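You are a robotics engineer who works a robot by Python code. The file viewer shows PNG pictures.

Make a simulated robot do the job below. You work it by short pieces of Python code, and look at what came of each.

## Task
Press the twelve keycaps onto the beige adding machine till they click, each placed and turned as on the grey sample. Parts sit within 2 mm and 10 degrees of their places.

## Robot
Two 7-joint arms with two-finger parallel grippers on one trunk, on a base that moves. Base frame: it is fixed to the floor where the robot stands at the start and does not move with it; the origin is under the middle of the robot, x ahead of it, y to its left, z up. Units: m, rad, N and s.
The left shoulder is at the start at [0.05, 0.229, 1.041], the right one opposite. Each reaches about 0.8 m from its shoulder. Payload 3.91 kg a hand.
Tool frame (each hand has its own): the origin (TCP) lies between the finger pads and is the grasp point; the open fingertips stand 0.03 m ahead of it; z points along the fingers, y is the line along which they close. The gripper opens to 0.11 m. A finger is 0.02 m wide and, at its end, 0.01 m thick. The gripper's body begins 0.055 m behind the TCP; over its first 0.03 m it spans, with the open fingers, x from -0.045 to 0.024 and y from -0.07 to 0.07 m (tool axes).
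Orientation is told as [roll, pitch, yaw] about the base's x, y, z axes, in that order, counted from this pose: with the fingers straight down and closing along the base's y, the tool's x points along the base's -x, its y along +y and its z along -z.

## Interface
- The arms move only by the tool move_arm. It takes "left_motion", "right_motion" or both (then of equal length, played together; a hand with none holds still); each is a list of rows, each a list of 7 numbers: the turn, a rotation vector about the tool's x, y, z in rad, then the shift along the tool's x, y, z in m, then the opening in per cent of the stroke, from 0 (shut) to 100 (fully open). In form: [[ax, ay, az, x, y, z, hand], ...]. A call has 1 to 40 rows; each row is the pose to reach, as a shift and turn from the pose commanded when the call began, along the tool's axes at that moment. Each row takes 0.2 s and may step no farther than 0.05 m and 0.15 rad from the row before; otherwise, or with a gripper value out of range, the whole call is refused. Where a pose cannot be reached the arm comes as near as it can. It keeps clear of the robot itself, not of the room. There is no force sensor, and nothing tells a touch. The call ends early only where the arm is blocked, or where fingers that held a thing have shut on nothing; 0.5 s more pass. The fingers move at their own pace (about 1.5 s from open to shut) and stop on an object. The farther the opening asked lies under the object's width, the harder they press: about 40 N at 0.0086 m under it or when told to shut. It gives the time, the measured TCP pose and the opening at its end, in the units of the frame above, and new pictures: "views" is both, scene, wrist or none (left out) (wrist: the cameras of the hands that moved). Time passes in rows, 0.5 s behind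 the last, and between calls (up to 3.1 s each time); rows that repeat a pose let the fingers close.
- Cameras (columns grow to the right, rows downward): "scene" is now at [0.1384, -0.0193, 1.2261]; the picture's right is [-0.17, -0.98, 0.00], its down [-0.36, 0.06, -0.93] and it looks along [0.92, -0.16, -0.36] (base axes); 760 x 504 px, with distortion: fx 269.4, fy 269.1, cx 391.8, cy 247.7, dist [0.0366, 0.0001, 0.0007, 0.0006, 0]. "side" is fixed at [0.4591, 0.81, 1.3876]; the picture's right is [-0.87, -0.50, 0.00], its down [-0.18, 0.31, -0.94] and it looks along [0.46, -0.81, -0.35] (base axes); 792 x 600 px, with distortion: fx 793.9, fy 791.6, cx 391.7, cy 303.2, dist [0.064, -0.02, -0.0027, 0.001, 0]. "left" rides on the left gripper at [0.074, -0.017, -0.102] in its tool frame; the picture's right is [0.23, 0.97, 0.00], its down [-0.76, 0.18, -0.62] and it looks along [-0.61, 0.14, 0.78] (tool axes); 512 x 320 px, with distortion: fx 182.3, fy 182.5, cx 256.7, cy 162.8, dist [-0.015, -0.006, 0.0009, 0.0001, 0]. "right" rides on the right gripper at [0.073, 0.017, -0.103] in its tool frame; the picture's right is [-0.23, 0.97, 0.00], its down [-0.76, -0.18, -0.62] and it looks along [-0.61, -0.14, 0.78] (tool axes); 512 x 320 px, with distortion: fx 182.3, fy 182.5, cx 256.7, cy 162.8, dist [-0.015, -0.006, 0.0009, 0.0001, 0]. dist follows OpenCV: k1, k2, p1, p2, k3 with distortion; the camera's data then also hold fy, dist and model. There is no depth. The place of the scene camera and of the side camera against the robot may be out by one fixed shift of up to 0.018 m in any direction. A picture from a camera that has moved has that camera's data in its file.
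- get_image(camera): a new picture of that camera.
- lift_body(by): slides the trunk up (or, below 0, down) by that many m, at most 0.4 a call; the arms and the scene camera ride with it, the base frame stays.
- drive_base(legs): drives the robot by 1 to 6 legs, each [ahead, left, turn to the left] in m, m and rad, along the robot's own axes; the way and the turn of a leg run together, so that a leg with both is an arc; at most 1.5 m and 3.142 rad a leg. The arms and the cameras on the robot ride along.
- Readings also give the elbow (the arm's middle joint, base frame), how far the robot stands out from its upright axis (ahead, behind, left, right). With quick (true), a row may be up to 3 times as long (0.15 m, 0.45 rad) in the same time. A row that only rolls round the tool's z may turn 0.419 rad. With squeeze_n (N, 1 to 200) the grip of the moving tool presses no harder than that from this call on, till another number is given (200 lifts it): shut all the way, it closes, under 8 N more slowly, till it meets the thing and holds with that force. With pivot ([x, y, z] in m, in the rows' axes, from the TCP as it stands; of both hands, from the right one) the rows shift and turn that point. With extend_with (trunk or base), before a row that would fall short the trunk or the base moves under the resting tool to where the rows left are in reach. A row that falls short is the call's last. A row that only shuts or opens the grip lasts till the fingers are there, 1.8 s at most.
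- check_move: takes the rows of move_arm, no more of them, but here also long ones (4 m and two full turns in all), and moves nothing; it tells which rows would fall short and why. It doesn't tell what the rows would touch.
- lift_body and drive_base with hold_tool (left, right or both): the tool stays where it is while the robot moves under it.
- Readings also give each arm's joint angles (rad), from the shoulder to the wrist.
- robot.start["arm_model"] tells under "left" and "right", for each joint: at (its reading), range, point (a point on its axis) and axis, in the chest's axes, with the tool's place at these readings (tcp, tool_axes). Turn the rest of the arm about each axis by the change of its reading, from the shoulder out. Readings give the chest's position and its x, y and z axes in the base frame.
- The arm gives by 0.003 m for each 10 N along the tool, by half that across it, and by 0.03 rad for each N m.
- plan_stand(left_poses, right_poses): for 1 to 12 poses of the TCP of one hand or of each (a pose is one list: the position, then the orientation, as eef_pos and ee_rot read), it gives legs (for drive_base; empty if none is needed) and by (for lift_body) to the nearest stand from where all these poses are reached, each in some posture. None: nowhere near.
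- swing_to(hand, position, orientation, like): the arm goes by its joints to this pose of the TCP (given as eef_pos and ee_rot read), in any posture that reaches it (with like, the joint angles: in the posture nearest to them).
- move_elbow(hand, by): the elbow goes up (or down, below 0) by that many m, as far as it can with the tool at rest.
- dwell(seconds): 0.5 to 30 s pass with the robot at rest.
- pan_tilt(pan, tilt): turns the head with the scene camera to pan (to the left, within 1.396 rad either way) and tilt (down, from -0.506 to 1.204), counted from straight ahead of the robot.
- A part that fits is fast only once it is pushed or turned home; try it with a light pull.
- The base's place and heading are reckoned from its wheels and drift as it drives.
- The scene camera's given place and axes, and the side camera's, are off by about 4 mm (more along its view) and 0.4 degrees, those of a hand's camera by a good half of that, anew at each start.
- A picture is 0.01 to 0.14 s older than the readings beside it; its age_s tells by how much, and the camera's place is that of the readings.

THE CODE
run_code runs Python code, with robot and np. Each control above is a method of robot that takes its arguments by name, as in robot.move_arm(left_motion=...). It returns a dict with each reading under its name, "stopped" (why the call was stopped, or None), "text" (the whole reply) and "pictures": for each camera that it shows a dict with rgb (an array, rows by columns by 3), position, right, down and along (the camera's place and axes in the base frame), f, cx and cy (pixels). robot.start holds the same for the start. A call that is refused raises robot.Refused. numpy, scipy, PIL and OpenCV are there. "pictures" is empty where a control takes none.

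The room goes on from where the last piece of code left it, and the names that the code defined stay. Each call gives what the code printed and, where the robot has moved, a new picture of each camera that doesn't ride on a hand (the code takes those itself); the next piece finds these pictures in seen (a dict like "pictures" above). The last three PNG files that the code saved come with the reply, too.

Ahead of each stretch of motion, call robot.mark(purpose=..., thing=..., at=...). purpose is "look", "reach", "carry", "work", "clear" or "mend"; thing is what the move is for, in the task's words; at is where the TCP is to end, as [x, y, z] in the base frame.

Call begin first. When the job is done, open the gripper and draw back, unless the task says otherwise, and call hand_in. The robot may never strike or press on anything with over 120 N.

Request:
begin()

```text
The code runs in /workdir/runs/start0.
clock: 0.0
left_eef_pos: [0.4059, 0.0904, 1.1286]
left_ee_rot: [0.001, 0.002, 0.0]
left_gripper_width: 0.1099
left_joint angles: [2.068, 0.422, -1.333, 1.503, 2.037, -2.011, 1.243]
left_elbow: [0.3015, 0.3392, 1.1869]
right_eef_pos: [0.3417, -0.2351, 1.1765]
right_ee_rot: [0.002, -0.002, -0.002]
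right_gripper_width: 0.11
right_joint angles: [-0.244, 2.436, 0.873, 1.674, -0.654, 1.819, -2.409]
right_elbow: [0.1214, -0.42, 1.2762]
trunk travel left (down, up): [-0.261, 0.242]
robot x, y, heading: [-0.0014, -0.0035, 0.004]
stands out: [0.452, 0.295, 0.406, 0.493]
chest position: [-0.0009, 0.0, 1.0406]
chest axes: [[1.0, 0.0, 0.0], [0.0, 1.0, 0.0], [0.0, 0.0, 1.0]]
head pan, tilt: [-0.175, 0.372]
at 0 s; pictures: scene, side
```

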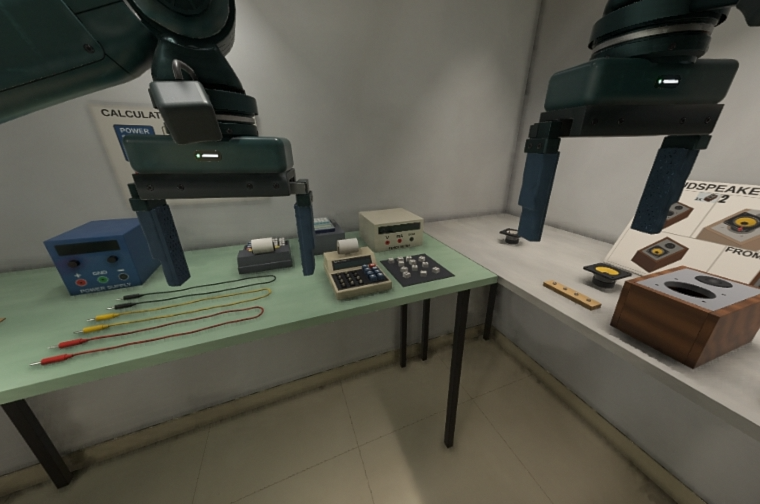

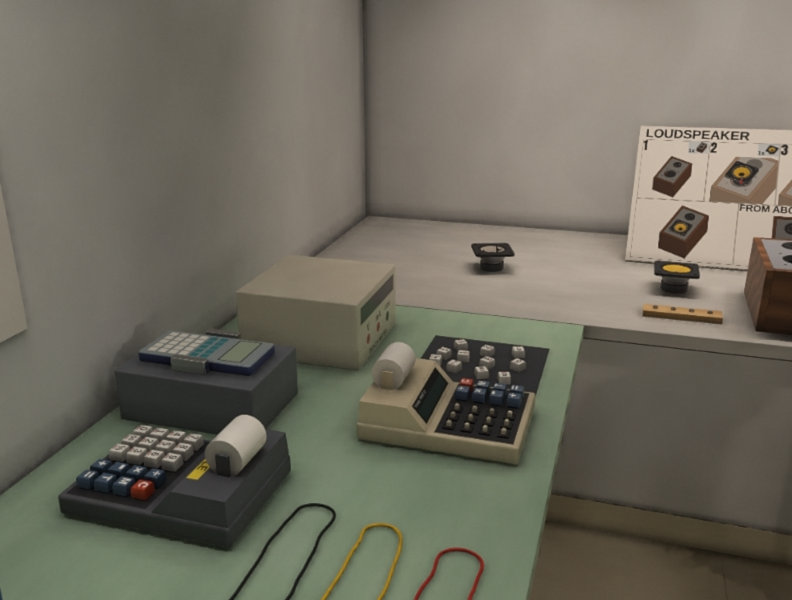

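```python
import cv2, json
from PIL import Image
print(robot.start.keys())
print(robot.start['text'])
for k,v in robot.start['pictures'].items():
    print(k, {a:(b if a!='rgb' else b.shape) for a,b in v.items()})
print(json.dumps(robot.start['arm_model'],default=lambda o:np.array(o).tolist()))
def save(rgb,name,box=None,s=1):
    im=Image.fromarray(np.asarray(rgb).astype(np.uint8))
    if box: im=im.crop(box)
    if s!=1: im=im.resize((int(im.width*s),int(im.height*s)),Image.BICUBIC)
    im.save(name)
P=robot.start['pictures']
save(P['side']['rgb'],'a.png',(340,320,580,480),5)
save(P['side']['rgb'],'b.png',(50,400,300,560),5)
save(P['scene']['rgb'],'c.png',(220,195,480,315),5)
```

```text
dict_keys(['stopped', 'text', 'clock', 'left_eef_pos', 'left_ee_rot', 'left_gripper_width', 'left_joint angles', 'left_elbow', 'right_eef_pos', 'right_ee_rot', 'right_gripper_width', 'right_joint angles', 'right_elbow', 'trunk travel left (down, up)', 'robot x, y, heading', 'stands out', 'chest position', 'chest axes', 'head pan, tilt', 'pictures', 'arm_model'])
clock: 0.0
left_eef_pos: [0.4059, 0.0904, 1.1286]
left_ee_rot: [0.001, 0.002, 0.0]
left_gripper_width: 0.1099
left_joint angles: [2.068, 0.422, -1.333, 1.503, 2.037, -2.011, 1.243]
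left_elbow: [0.3015, 0.3392, 1.1869]
right_eef_pos: [0.3417, -0.2351, 1.1765]
right_ee_rot: [0.002, -0.002, -0.002]
right_gripper_width: 0.11
right_joint angles: [-0.244, 2.436, 0.873, 1.674, -0.654, 1.819, -2.409]
right_elbow: [0.1214, -0.42, 1.2762]
trunk travel left (down, up): [-0.261, 0.242]
robot x, y, heading: [-0.0014, -0.0035, 0.004]
stands out: [0.452, 0.295, 0.406, 0.493]
chest position: [-0.0009, 0.0, 1.0406]
chest axes: [[1.0, 0.0, 0.0], [0.0, 1.0, 0.0], [0.0, 0.0, 1.0]]
head pan, tilt: [-0.175, 0.372]
scene {'position': array([ 0.1384, -0.0193,  1.2261]), 'right': array([-0.1739, -0.9848,  0.    ]), 'down': array([-0.3577,  0.0632, -0.9317]), 'along': array([ 0.9175, -0.162 , -0.3632]), 'f': 269.4, 'cx': 391.8, 'cy': 247.7, 'fy': 269.1, 'dist': array([0.0366, 0.0001, 0.0007, 0.0006, 0.    ]), 'model': 'radial', 'age_s': 0.095, 'rgb': (504, 760, 3)}
right {'position': array([ 0.2711, -0.2188,  1.2788]), 'right': array([0.2297, 0.9732, 0.0015]), 'down': array([ 0.7609, -0.1806,  0.6231]), 'along': array([ 0.6068, -0.142 , -0.782 ]), 'f': 182.3, 'cx': 256.7, 'cy': 162.8, 'fy': 182.5, 'dist': array([-0.015 , -0.006 ,  0.0009,  0.0001,  0.    ]), 'model': 'radial', 'age_s': 0.12, 'rgb': (320, 512, 3)}
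left {'position': array([0.3331, 0.0735, 1.2309]), 'right': array([-2.268e-01,  9.739e-01, -1.000e-04]), 'down': array([0.7627, 0.1777, 0.6219]), 'along': array([ 0.6057,  0.1409, -0.7831]), 'f': 182.3, 'cx': 256.7, 'cy': 162.8, 'fy': 182.5, 'dist': array([-0.015 , -0.006 ,  0.0009,  0.0001,  0.    ]), 'model': 'radial', 'age_s': 0.103, 'rgb': (320, 512, 3)}
side {'position': array([0.4591, 0.81  , 1.3876]), 'right': array([-0.868 , -0.4966,  0.    ]), 'down': array([-0.1759,  0.3075, -0.9351]), 'along': array([ 0.4644, -0.8117, -0.3543]), 'f': 793.9, 'cx': 391.7, 'cy': 303.2, 'fy': 791.6, 'dist': array([ 0.064 , -0.02  , -0.0027,  0.001 ,  0.    ]), 'model': 'radial', 'age_s': 0.101, 'rgb': (600, 792, 3)}
{"left": {"at": [2.06734, 0.42185, -1.33308, 1.50255, 2.03697, -2.0101, 1.24302], "range": [[-1.15192, 2.96706], [-0.40143, 2.56563], [-2.56563, 2.56563], [0.03491, 2.51327], [-2.86234, 2.86234], [-2.00713, 2.00713], [-3.00197, 3.00197]], "point": [[0.05, 0.1646, 0.0], [0.05, 0.229, 0.0], [0.1246, 0.2671, 0.0404], [0.3034, 0.3382, 0.1427], [0.3471, 0.2653, 0.1916], [0.4066, 0.0906, 0.2784], [0.4066, 0.0906, 0.2234]], "axis": [[0.0, -1.0, 0.0], [-0.4764, 0.0, 0.8792], [-0.8021, -0.4095, -0.4347], [0.5478, -0.2148, -0.8086], [-0.2918, 0.8567, -0.4253], [-0.9466, -0.3224, 0.0002], [0.0002, 0.0001, 1.0]], "slides": [false, false, false, false, false, false, false], "tcp": [0.4066, 0.0905, 0.0884], "tool_axes": [[-1.0, -0.0005, 0.0002], [-0.0005, 1.0, -0.0001], [-0.0002, -0.0001, -1.0]]}, "right": {"at": [-0.24487, 2.43683, 0.87266, 1.67464, -0.65502, 1.81951, -2.40768], "range": [[-1.15192, 2.96706], [-0.40143, 2.56563], [-2.56563, 2.56563], [0.03491, 2.51327], [-2.86234, 2.86234], [-2.00713, 2.00713], [-3.00197, 3.00197]], "point": [[0.05, -0.1646, 0.0], [0.05, -0.229, 0.0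], [0.0672, -0.2893, 0.0687], [0.1221, -0.4182, 0.2356], [0.1965, -0.3677, 0.2747], [0.3436, -0.2356, 0.3252], [0.3437, -0.2356, 0.2702]], "axis": [[0.0, -1.0, 0.0], [-0.9702, 0.0, 0.2424], [0.1847, -0.6479, 0.739], [-0.6422, 0.4897, 0.5898], [0.7208, 0.6475, 0.2473], [-0.6681, 0.7441, -0.0007], [0.0014, 0.0004, -1.0]], "slides": [false, false, false, false, false, false, false], "tcp": [0.3439, -0.2355, 0.1352], "tool_axes": [[-1.0, 0.0022, -0.0014], [0.0022, 1.0, 0.0004], [0.0014, 0.0004, -1.0]]}}
at 0 s; pictures: a.png, b.png, c.png
```

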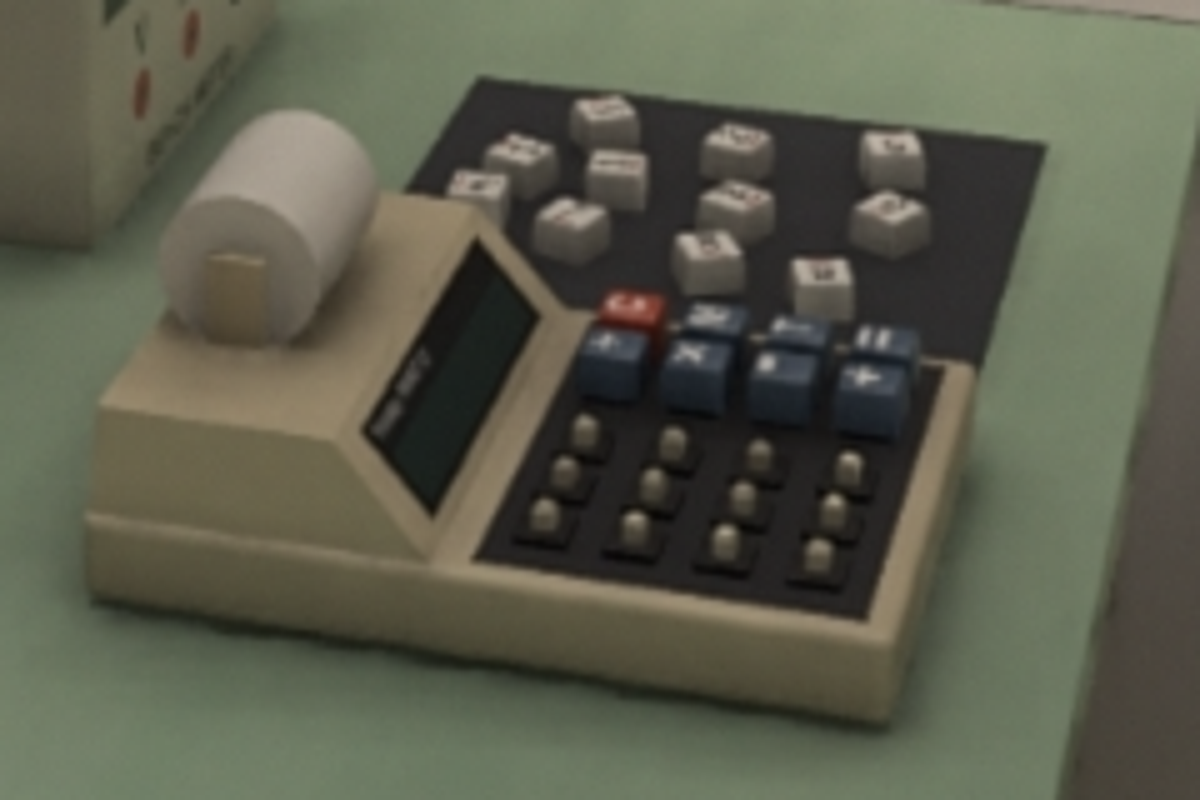

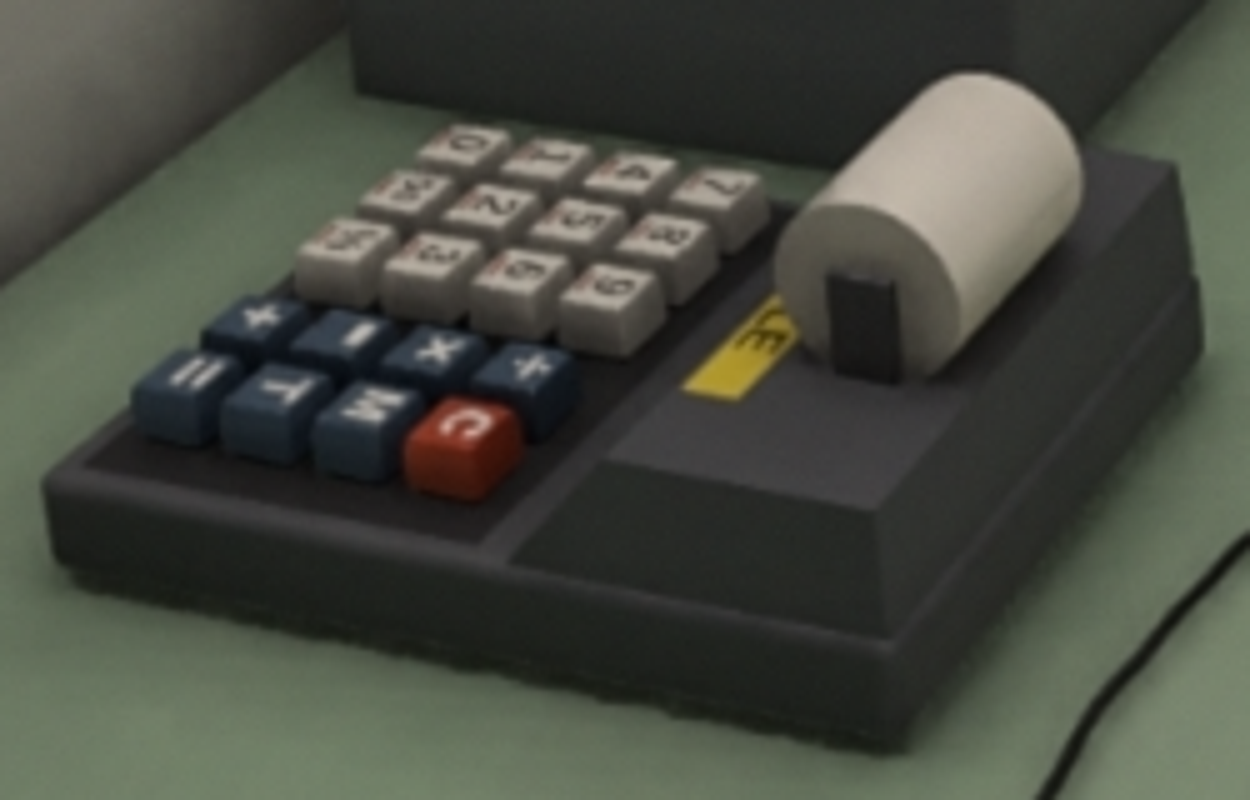

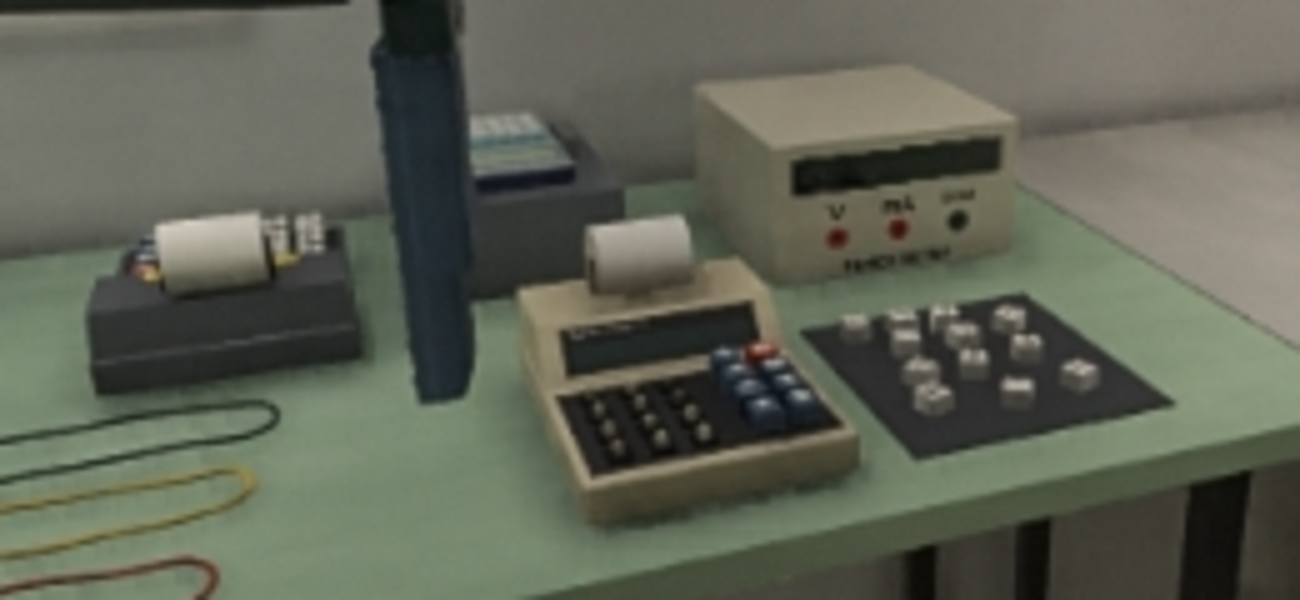

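```python
from scipy.spatial.transform import Rotation as Rot
def Kof(c): return np.array([[c['f'],0,c['cx']],[0,c.get('fy',c['f']),c['cy']],[0,0,1.]])
def Rof(c):
    R=np.stack([c['right'],c['down'],c['along']],1).astype(float)
    u,s,vt=np.linalg.svd(R); return u@vt
def ray(c,uv):
    uv=np.asarray(uv,float).reshape(-1,1,2)
    n=cv2.undistortPoints(uv,Kof(c),np.asarray(c['dist'],float)).reshape(-1,2)
    d=np.c_[n,np.ones(len(n))]@Rof(c).T
    return d/np.linalg.norm(d,axis=1,keepdims=True)
def proj(c,X):
    X=np.asarray(X,float).reshape(-1,3)
    Xc=(X-c['position'])@Rof(c)
    x=Xc[:,0]/Xc[:,2]; y=Xc[:,1]/Xc[:,2]
    k1,k2,p1,p2,k3=c['dist']; r2=x*x+y*y
    rad=1+k1*r2+k2*r2**2+k3*r2**3
    xd=x*rad+2*p1*x*y+p2*(r2+2*x*x); yd=y*rad+p1*(r2+2*y*y)+2*p2*x*y
    return np.c_[c['f']*xd+c['cx'],c['fy']*yd+c['cy']]
def onz(c,uv,z):
    d=ray(c,uv); t=(z-c['position'][2])/d[:,2]
    return c['position']+d*t[:,None]
def tri(obs):
    A=np.zeros((3,3));b=np.zeros(3);L=[]
    for c,uv in obs:
        d=ray(c,uv)[0];M=np.eye(3)-np.outer(d,d);A+=M;b+=M@c['position'];L.append((M,c['position']))
    X=np.linalg.solve(A,b)
    return X,[float(np.linalg.norm(M@(X-p))) for M,p in L]
np.set_printoptions(precision=4,suppress=True,linewidth=160)
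S0=P['side'];C0=P['scene']
def sa(x,y): return (340+x/5-.4,320+y/5-.4)
def sc(x,y): return (220+x/5-.4,195+y/5-.4)
for n,a,b in [('mat far right',sa(480,76),sc(1024,293)),('mat near right',sa(1046,145),sc(1175,403)),('red',sa(632,302),sc(761,349)),('stem near left',sa(818,545),sc(616,440)),('stem far left',sa(545,503),sc(590,392)),('cap',sa(892,143),sc(1080,367)),('table corner',(583,325),(497,277)),('body nl',sa(890,640),sc(585,490))]:
    print(n,*tri([(S0,a),(C0,b)]))
ims=[robot.get_image(camera='side')['pictures']['side']['rgb'].astype(float) for i in range(6)]
print([np.abs(i-ims[0]).mean() for i in ims])
Sm=np.mean(ims,0)
save(Sm,'a.png',(100,415,215,480),10)
save(Sm,'b.png',(420,330,540,395),10)
save(np.hstack([P['left']['rgb'],P['right']['rgb']]),'c.png',None,1.5)
```

```text
mat far right [ 1.0042 -0.2927  0.8596] [0.0054693994439936255, 0.0054693994439935344]
mat near right [ 0.8201 -0.3318  0.8602] [0.005196185073744405, 0.0051961850737445555]
red [ 0.8547 -0.0878  0.8997] [0.005376961807481226, 0.005376961807481155]
stem near left [ 0.7656 -0.0031  0.8937] [0.0034119505989335342, 0.0034119505989334393]
stem far left [0.8328 0.0105 0.8911] [0.005264261109625163, 0.0052642611096249525]
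cap [ 0.8544 -0.2835  0.8719] [0.005273704789221559, 0.005273704789221203]
table corner [ 0.8028 -0.4597  0.8556] [0.00861937428880356, 0.008619374288803366]
body nl [0.7397 0.0127 0.882 ] [0.004228601298595098, 0.004228601298595138]
[np.float64(0.0), np.float64(0.8529173681257015), np.float64(0.8534301346801347), np.float64(0.8524144219977553), np.float64(0.8523085016835017), np.float64(0.8527455106621773)]
at 0 s; pictures: a.png, b.png, c.png
```

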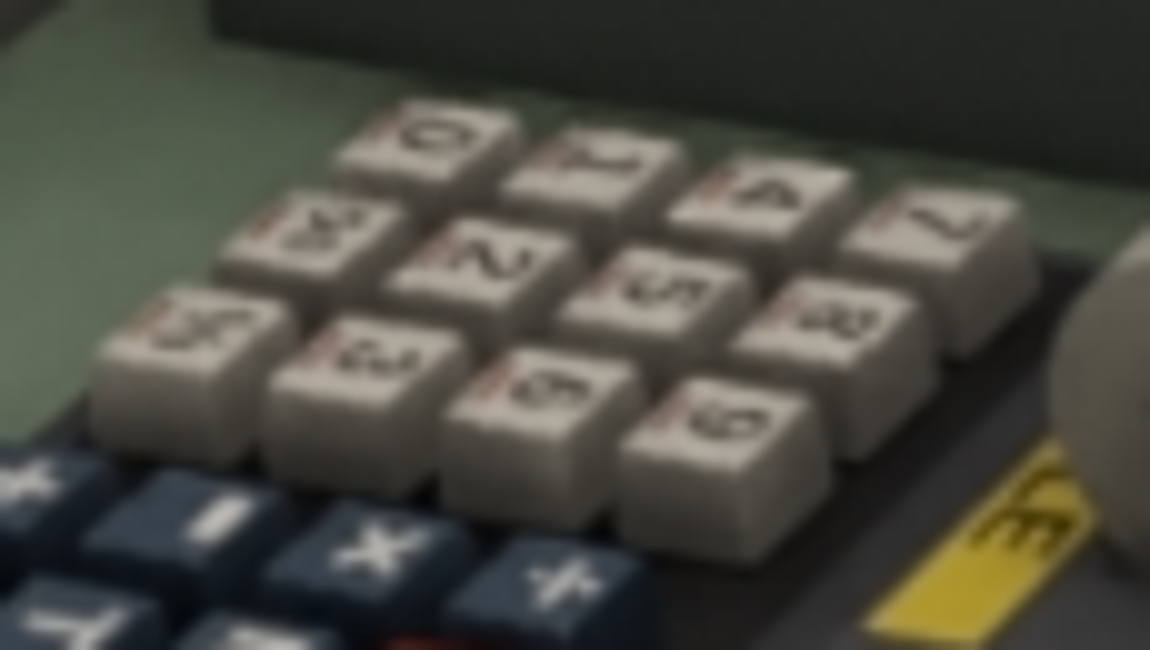

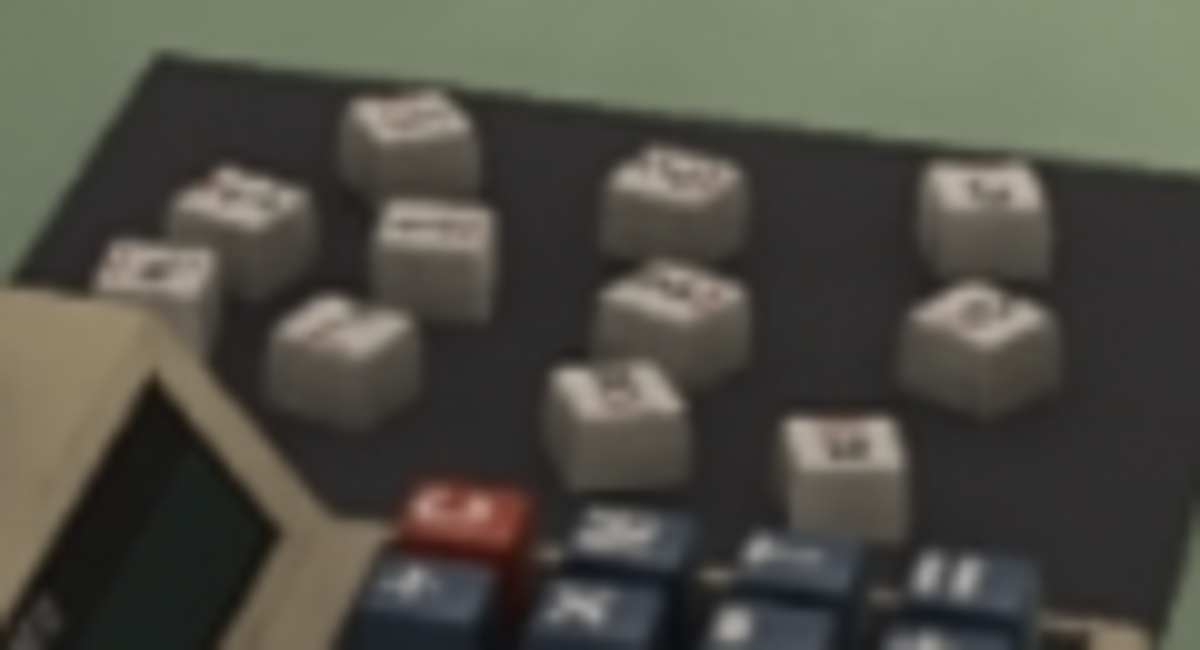

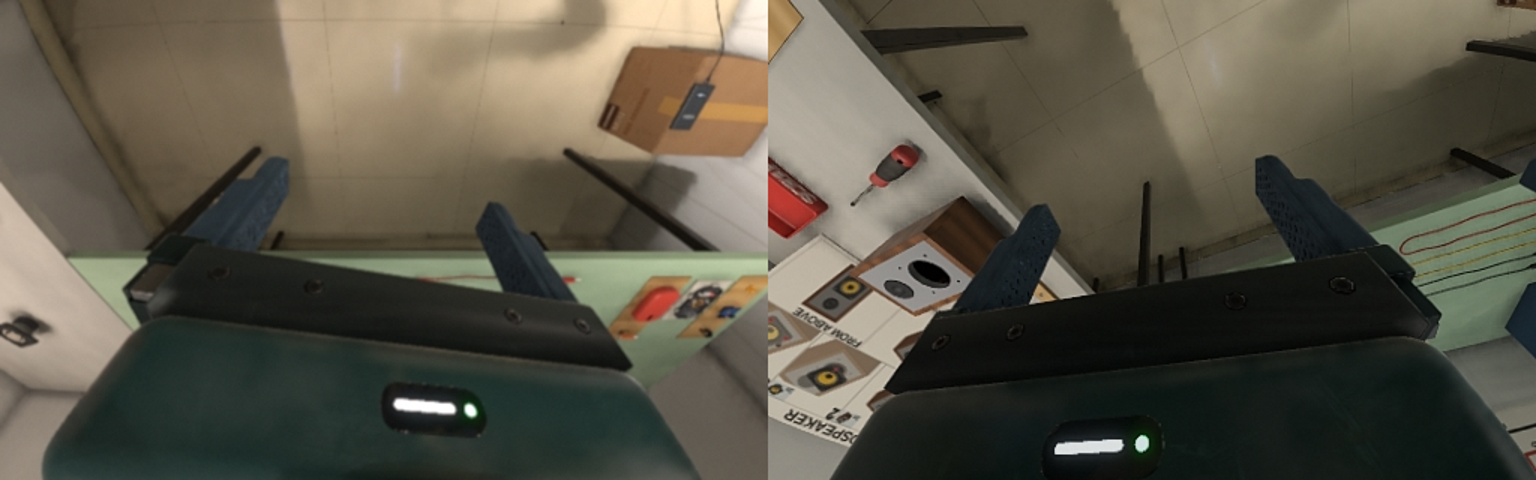

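```python
def ortho(c,ctr,z,half,res,yaw=0.,rgb=None,interp=cv2.INTER_CUBIC):
    # picture up = direction yaw ; right = -left
    hx,hy=(half,half) if np.isscalar(half) else half
    H=int(2*hx/res);W=int(2*hy/res)
    a=np.array([np.cos(yaw),np.sin(yaw)]);l=np.array([-np.sin(yaw),np.cos(yaw)])
    v,u=np.mgrid[0:H,0:W]
    XY=np.array(ctr[:2])+((H/2-v)*res)[...,None]*a+((W/2-u)*res)[...,None]*l
    uv=proj(c,np.c_[XY.reshape(-1,2),np.full(H*W,z)]).reshape(H,W,2).astype(np.float32)
    im=np.asarray(c['rgb'] if rgb is None else rgb,np.float32)
    return np.clip(cv2.remap(im,uv[...,0],uv[...,1],interp),0,255)
print('green edge',onz(C0,[(497,277),(300,321),(0,391)],0.857))
print('white edge',onz(C0,[(497,277),(620,348),(758,428)],0.857))
print('side green edge',onz(S0,[(583,325),(527,598)],0.857))
print('legs',onz(C0,[(449,446),(63,485),(404,366),(487,339)],0))
print('speaker',onz(C0,[(611,325),(693,368)],0.857))
print('sample keys',onz(S0,[(143,428),(193,436),(172,457),(119,447)],0.90))
print('stems',onz(S0,[sa(818,545),sa(545,503),sa(585,420),sa(849,457)],0.893))
save(ortho(S0,(1.06,0.2),0.90,0.09,0.0002,np.radians(192),Sm),'a.png')
save(ortho(S0,(0.9,-0.22),0.872,0.12,0.00025,np.radians(12),Sm),'b.png')
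```

```text
green edge [[ 0.784  -0.4467  0.857 ]
 [ 0.6662  0.0938  0.857 ]
 [ 0.5761  0.5196  0.857 ]]
white edge [[ 0.784  -0.4467  0.857 ]
 [ 0.479  -0.5194  0.857 ]
 [ 0.3246 -0.5544  0.857 ]]
side green edge [[ 0.8099 -0.4776  0.857 ]
 [ 0.6507  0.2174  0.857 ]]
legs [[ 0.8774 -0.3994  0.    ]
 [ 1.0317  1.0803  0.    ]
 [ 1.3393 -0.3039  0.    ]
 [ 1.4738 -0.8994  0.    ]]
speaker [[ 0.541  -0.5664  0.857 ]
 [ 0.4207 -0.5945  0.857 ]]
sample keys [[1.1472 0.2177 0.9   ]
 [1.081  0.2024 0.9   ]
 [1.0688 0.2494 0.9   ]
 [1.1381 0.2633 0.9   ]]
stems [[ 0.7693 -0.01    0.893 ]
 [ 0.837   0.0047  0.893 ]
 [ 0.8474 -0.0407  0.893 ]
 [ 0.7797 -0.0563  0.893 ]]
at 0 s; pictures: a.png, b.png
```

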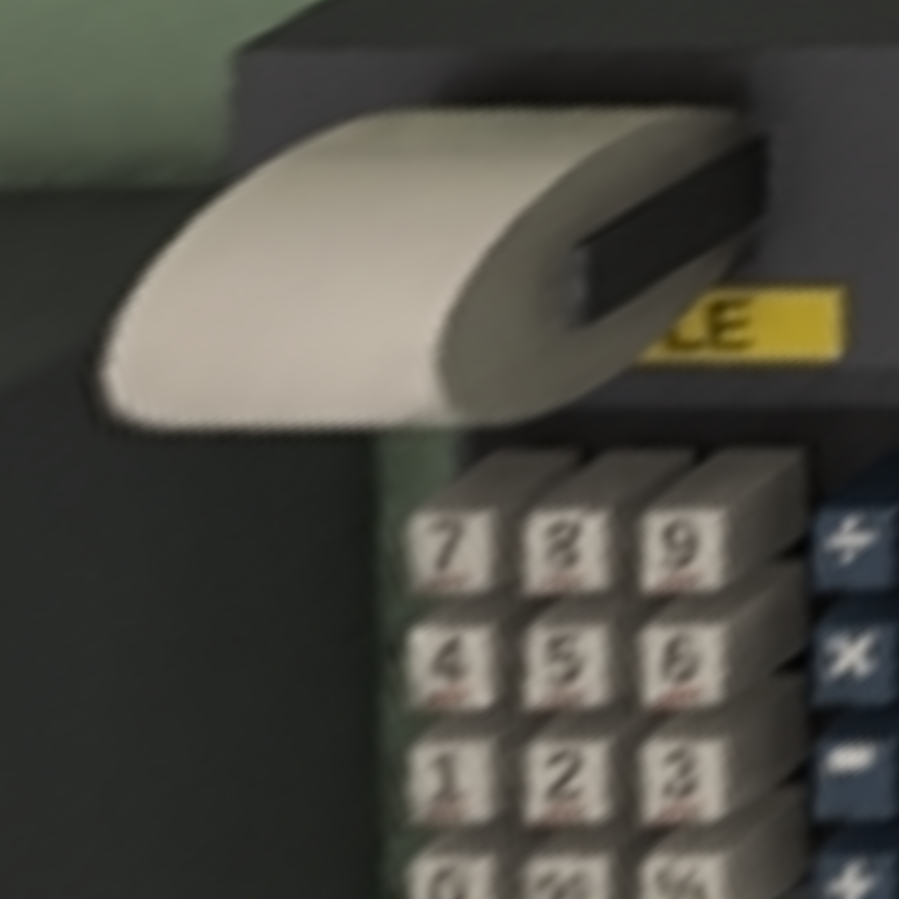

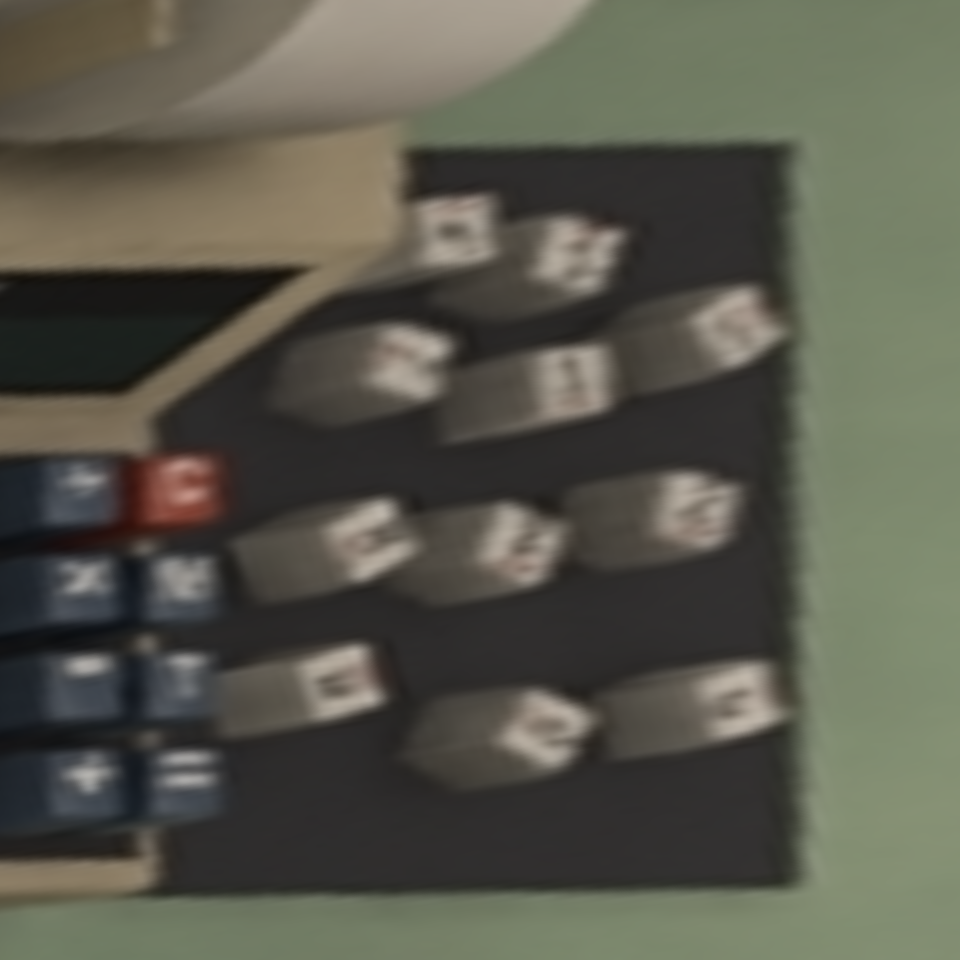

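```python
from scipy.optimize import least_squares
AM=robot.start['arm_model']['right']
def fk(q,AM=AM):
    T=np.eye(4);pts=[]
    for i in range(7):
        p=np.array(AM['point'][i]);ax=np.array(AM['axis'][i]);ax=ax/np.linalg.norm(ax)
        pts.append(T[:3,:3]@p+T[:3,3])
        R=Rot.from_rotvec(ax*(q[i]-AM['at'][i])).as_matrix()
        M=np.eye(4);M[:3,:3]=R;M[:3,3]=p-R@p;T=T@M
    return T[:3,:3]@np.array(AM['tcp'])+T[:3,3],T[:3,:3]@np.array(AM['tool_axes']).T,pts
R0=np.diag([-1.,1,-1])
def Rtool(rpy): return Rot.from_euler('xyz',rpy).as_matrix()@R0
rg=np.array(AM['range'])
def ik(p,R,q0,w=0.002):
    def f(q):
        pp,RR,_=fk(q)
        return np.r_[(pp-p),0.3*Rot.from_matrix(RR@R.T).as_rotvec(),w*(q-q0)]
    r=least_squares(f,np.clip(q0,rg[:,0]+1e-3,rg[:,1]-1e-3),bounds=(rg[:,0],rg[:,1]))
    return r.x,np.linalg.norm(r.fun[:6])
TH=np.radians(12);A_=np.array([np.cos(TH),np.sin(TH),0]);L_=np.array([-np.sin(TH),np.cos(TH),0])
for ra,rl,lift in [(0.35,-0.05,0),(0.38,-0.05,0),(0.38,-0.05,0.08)]:
    print(ra,rl,lift)
    q=np.array(AM['at'])
    for a,l,z in [(0.83,-0.42,1.0),(0.90,-0.46,0.89),(0.77,-0.37,0.89),(0.75,-0.17,0.93),(0.82,-0.21,0.93)]:
        q,e=ik(np.array([a-ra,l-rl,z-1.0406-lift]),Rtool([0,0,0]),q)
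        print(q,round(e,4),fk(q)[2][3])
save(ortho(S0,(1.11,0.245),0.90,(0.06,0.08),0.00015,np.radians(192),Sm),'a.png')
save(C0['rgb'],'b.png',(490,80,760,260),4)
save(C0['rgb'],'c.png',(100,70,340,300),4)
```

```text
0.35 -0.05 0
[-0.6501  2.2885  0.6537  1.4852 -1.0088  1.5001 -2.8001] 0.0 [ 0.1916 -0.4545  0.16  ]
[-1.0312  2.3793  0.6769  1.1538 -1.0017  1.3103 -3.002 ] 0.0 [ 0.2578 -0.434   0.1063]
[-0.6984  2.1711  0.5819  1.9186 -1.2005  1.239  -2.4903] 0.0 [ 0.1812 -0.4786  0.1303]
[-0.9397  2.5656  1.0866  1.9521 -1.1134  1.2985 -1.9586] 0.0 [ 0.2732 -0.383   0.1516]
[-1.0087  2.5496  1.0593  1.6991 -1.128   1.3593 -2.2024] 0.0 [ 0.2811 -0.3876  0.134 ]
0.38 -0.05 0
[-0.5605  2.2085  0.6286  1.6201 -1.0438  1.5163 -2.7412] 0.0 [ 0.1668 -0.4711  0.1557]
[-0.9373  2.293   0.6363  1.3278 -1.0567  1.2883 -2.931 ] 0.0 [ 0.2318 -0.4538  0.1136]
[-0.6245  2.0864  0.5525  2.0372 -1.2515  1.2731 -2.4327] 0.0 [ 0.1585 -0.4935  0.1214]
[-0.8429  2.5656  1.0203  2.065  -1.0696  1.2275 -1.9114] 0.0 [ 0.258  -0.3836  0.1713]
[-0.9143  2.5286  0.9816  1.8295 -1.0905  1.2964 -2.1519] 0.0 [ 0.2652 -0.3938  0.1518]
0.38 -0.05 0.08
[-0.6724  2.1669  0.5676  1.7138 -1.1356  1.3306 -2.6982] 0.0 [ 0.1771 -0.4795  0.1326]
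[-1.1025  2.2978  0.6254  1.3273 -1.0872  1.1174 -2.9201] 0.0 [ 0.2489 -0.4529  0.0825]
[-0.826   2.1154  0.5026  2.0366 -1.3987  1.0659 -2.3749] 0.0 [ 0.186  -0.4892  0.1016]
[-1.0673  2.5655  1.0047  2.1013 -1.322   1.139  -1.7916] 0.0 [ 0.2909 -0.3838  0.1205]
[-1.1165  2.5127  0.9902  1.8636 -1.2876  1.1944 -2.0684] 0.0 [ 0.2889 -0.3979  0.1045]
at 0 s; pictures: a.png, b.png, c.png
```

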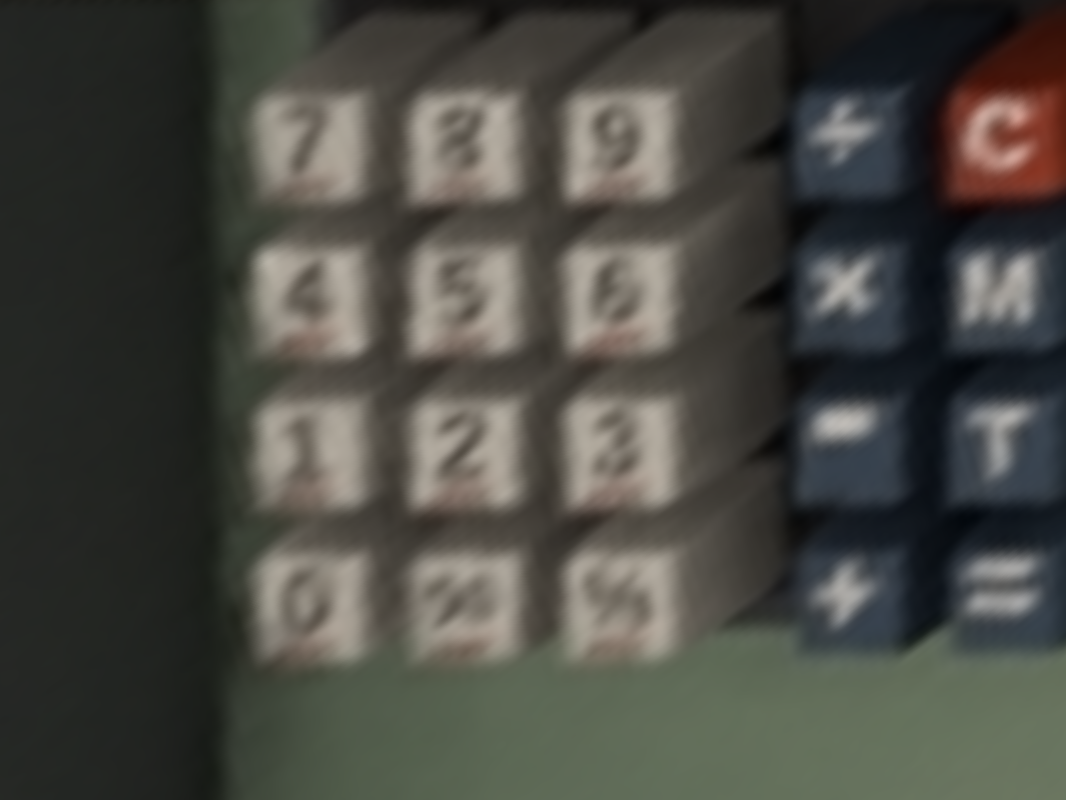

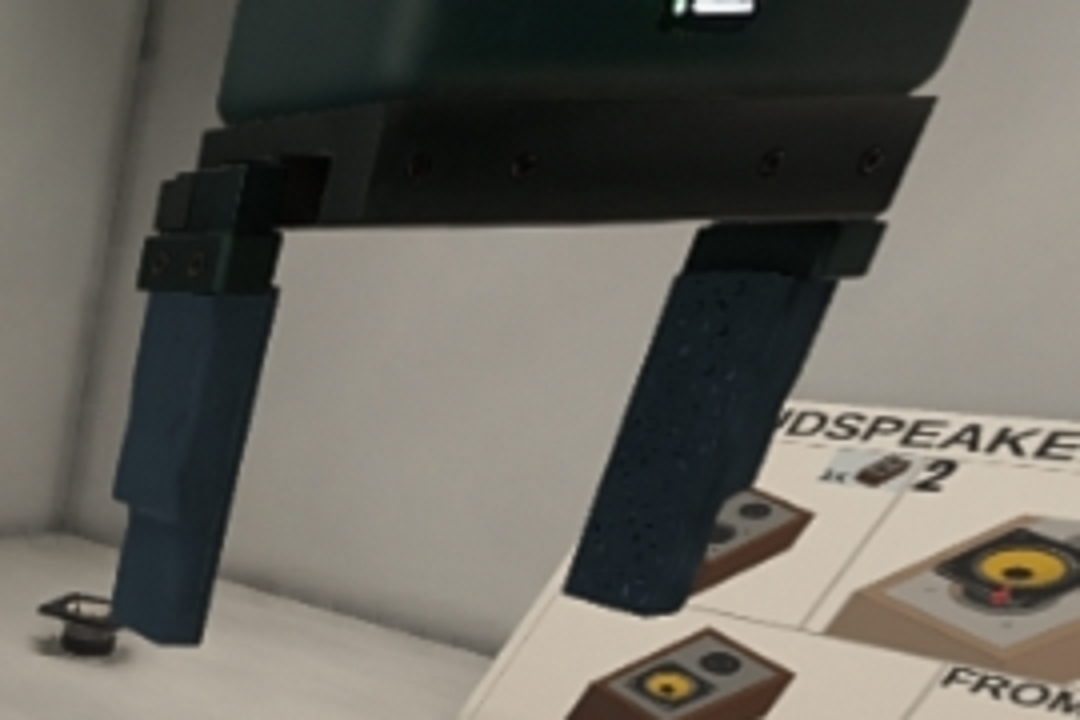

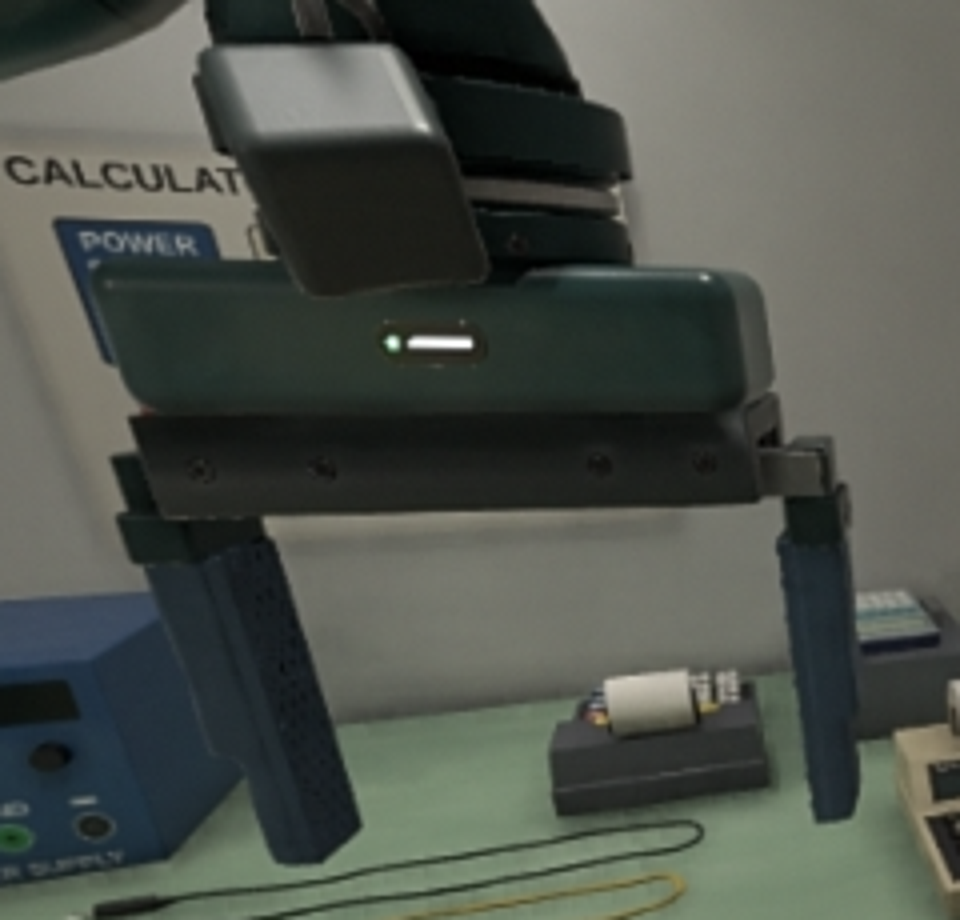

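```python
goal=0.36*A_-0.07*L_
x0,y0,h0=robot.start['robot x, y, heading']
th=TH-h0
d=Rot.from_euler('z',-h0-th/2).apply(goal-np.array([x0,y0,0]))/np.sinc(th/2/np.pi)
print(d,th)
at=goal+Rot.from_euler('z',TH).apply([0.343,-0.235,1.176])
robot.mark(purpose='reach',thing='keycaps',at=at.tolist())
r=robot.drive_base(legs=[[float(d[0]),float(d[1]),float(th)]])
print(r['text'])
robot.mark(purpose='look',thing='keycaps and beige adding machine',at=at.tolist())
r=robot.pan_tilt(pan=-0.55,tilt=0.72)
print(r['text'])
```

```text
[ 0.3677 -0.0294  0.    ] 0.20543951023931956
clock: 2.6
left_eef_pos: [0.7475, 0.1799, 1.1296]
left_ee_rot: [0.0, 0.0, 0.209]
left_gripper_width: 0.1099
left_joint angles: [2.068, 0.422, -1.333, 1.503, 2.037, -2.011, 1.243]
left_elbow: [0.5919, 0.3962, 1.1854]
right_eef_pos: [0.7533, -0.1518, 1.1756]
right_ee_rot: [0.001, -0.002, 0.208]
right_gripper_width: 0.11
right_joint angles: [-0.244, 2.436, 0.873, 1.676, -0.654, 1.819, -2.407]
right_elbow: [0.5742, -0.3767, 1.2773]
trunk travel left (down, up): [-0.261, 0.242]
robot x, y, heading: [0.3702, 0.0087, 0.211]
stands out: [0.452, 0.295, 0.406, 0.493]
chest position: [0.3689, 0.0078, 1.0414]
chest axes: [[0.9781, 0.2082, -0.0003], [-0.2082, 0.9781, 0.0], [0.0003, 0.0, 1.0]]
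head pan, tilt: [-0.175, 0.372]
clock: 3.9
left_eef_pos: [0.7478, 0.18, 1.1297]
left_ee_rot: [0.0, 0.0, 0.211]
left_gripper_width: 0.1099
left_joint angles: [2.068, 0.422, -1.333, 1.503, 2.037, -2.011, 1.243]
left_elbow: [0.5919, 0.3962, 1.1854]
right_eef_pos: [0.7535, -0.1518, 1.1757]
right_ee_rot: [0.001, -0.002, 0.208]
right_gripper_width: 0.11
right_joint angles: [-0.244, 2.436, 0.873, 1.674, -0.654, 1.819, -2.409]
right_elbow: [0.5784, -0.3751, 1.2776]
trunk travel left (down, up): [-0.261, 0.242]
robot x, y, heading: [0.3707, 0.0088, 0.211]
stands out: [0.452, 0.295, 0.406, 0.493]
chest position: [0.3692, 0.0078, 1.0414]
chest axes: [[0.9781, 0.2083, 0.0], [-0.2083, 0.9781, 0.0], [0.0, 0.0, 1.0]]
head pan, tilt: [-0.552, 0.719]
at 4 s; pictures: scene, side
```

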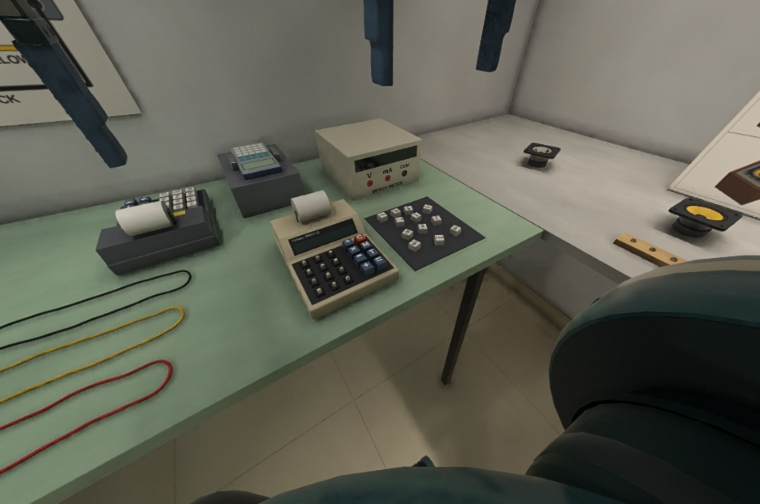

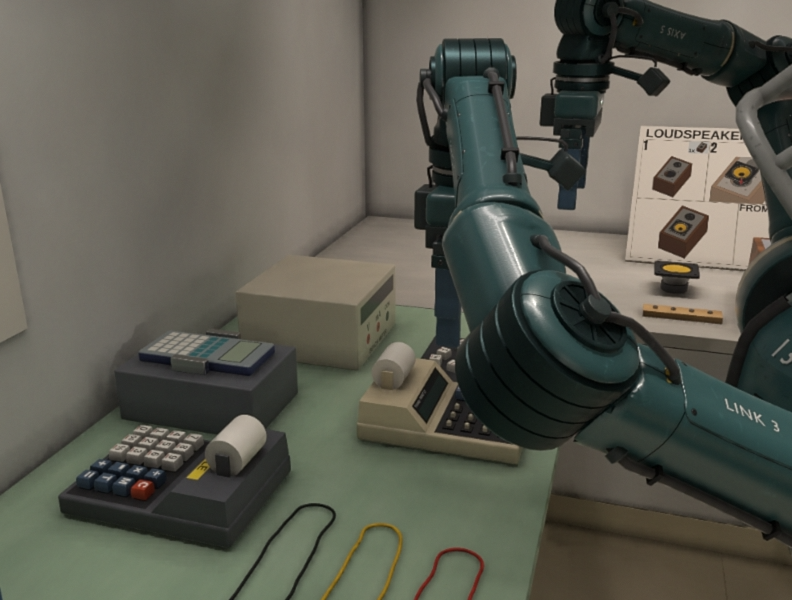

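```python
robot.mark(purpose='look',thing='beige adding machine (free the side camera view)',at=list(map(float,r['left_eef_pos'])))
r=robot.move_elbow(hand='left',by=0.10)
print(r['text'])
def grab(cam,n=4):
    rs=[robot.get_image(camera=cam) for i in range(n)]
    c=dict(rs[-1]['pictures'][cam]);c['rgb']=np.mean([x['pictures'][cam]['rgb'].astype(np.float32) for x in rs],0)
    c['rd']={k:v for k,v in rs[-1].items() if k not in('pictures','text')}
    return c
C1=grab('scene');print({k:v for k,v in C1.items() if k!='rgb'})
save(C1['rgb'],'a.png',(270,185,490,325),6)
save(ortho(C1,(0.9,-0.22),0.872,0.12,0.00025,TH),'b.png')
```

```text
clock: 5.3
left_eef_pos: [0.7476, 0.1798, 1.1299]
left_ee_rot: [0.0, 0.0, 0.211]
left_gripper_width: 0.1099
left_joint angles: [2.548, 0.374, -2.025, 1.503, 2.45, -1.649, 0.949]
left_elbow: [0.52, 0.3712, 1.2799]
right_eef_pos: [0.7533, -0.152, 1.1757]
right_ee_rot: [0.001, -0.002, 0.208]
right_gripper_width: 0.11
right_joint angles: [-0.244, 2.436, 0.873, 1.674, -0.654, 1.82, -2.409]
right_elbow: [0.5784, -0.3751, 1.2776]
trunk travel left (down, up): [-0.261, 0.242]
robot x, y, heading: [0.3706, 0.0088, 0.211]
stands out: [0.454, 0.295, 0.396, 0.493]
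chest position: [0.3689, 0.0076, 1.0414]
chest axes: [[0.9781, 0.2082, 0.0003], [-0.2082, 0.9781, 0.0002], [-0.0003, -0.0002, 1.0]]
head pan, tilt: [-0.552, 0.721]
{'position': array([ 0.4904, -0.0198,  1.1893]), 'right': array([-0.3346, -0.9424, -0.0003]), 'down': array([-0.6212,  0.2208, -0.7519]), 'along': array([ 0.7087, -0.2514, -0.6593]), 'f': 269.4, 'cx': 391.8, 'cy': 247.7, 'fy': 269.1, 'dist': array([0.0366, 0.0001, 0.0007, 0.0006, 0.    ]), 'model': 'radial', 'age_s': 0.109, 'rd': {'stopped': None, 'taken': ''}}
at 5 s; pictures: scene, side, a.png, b.png
```

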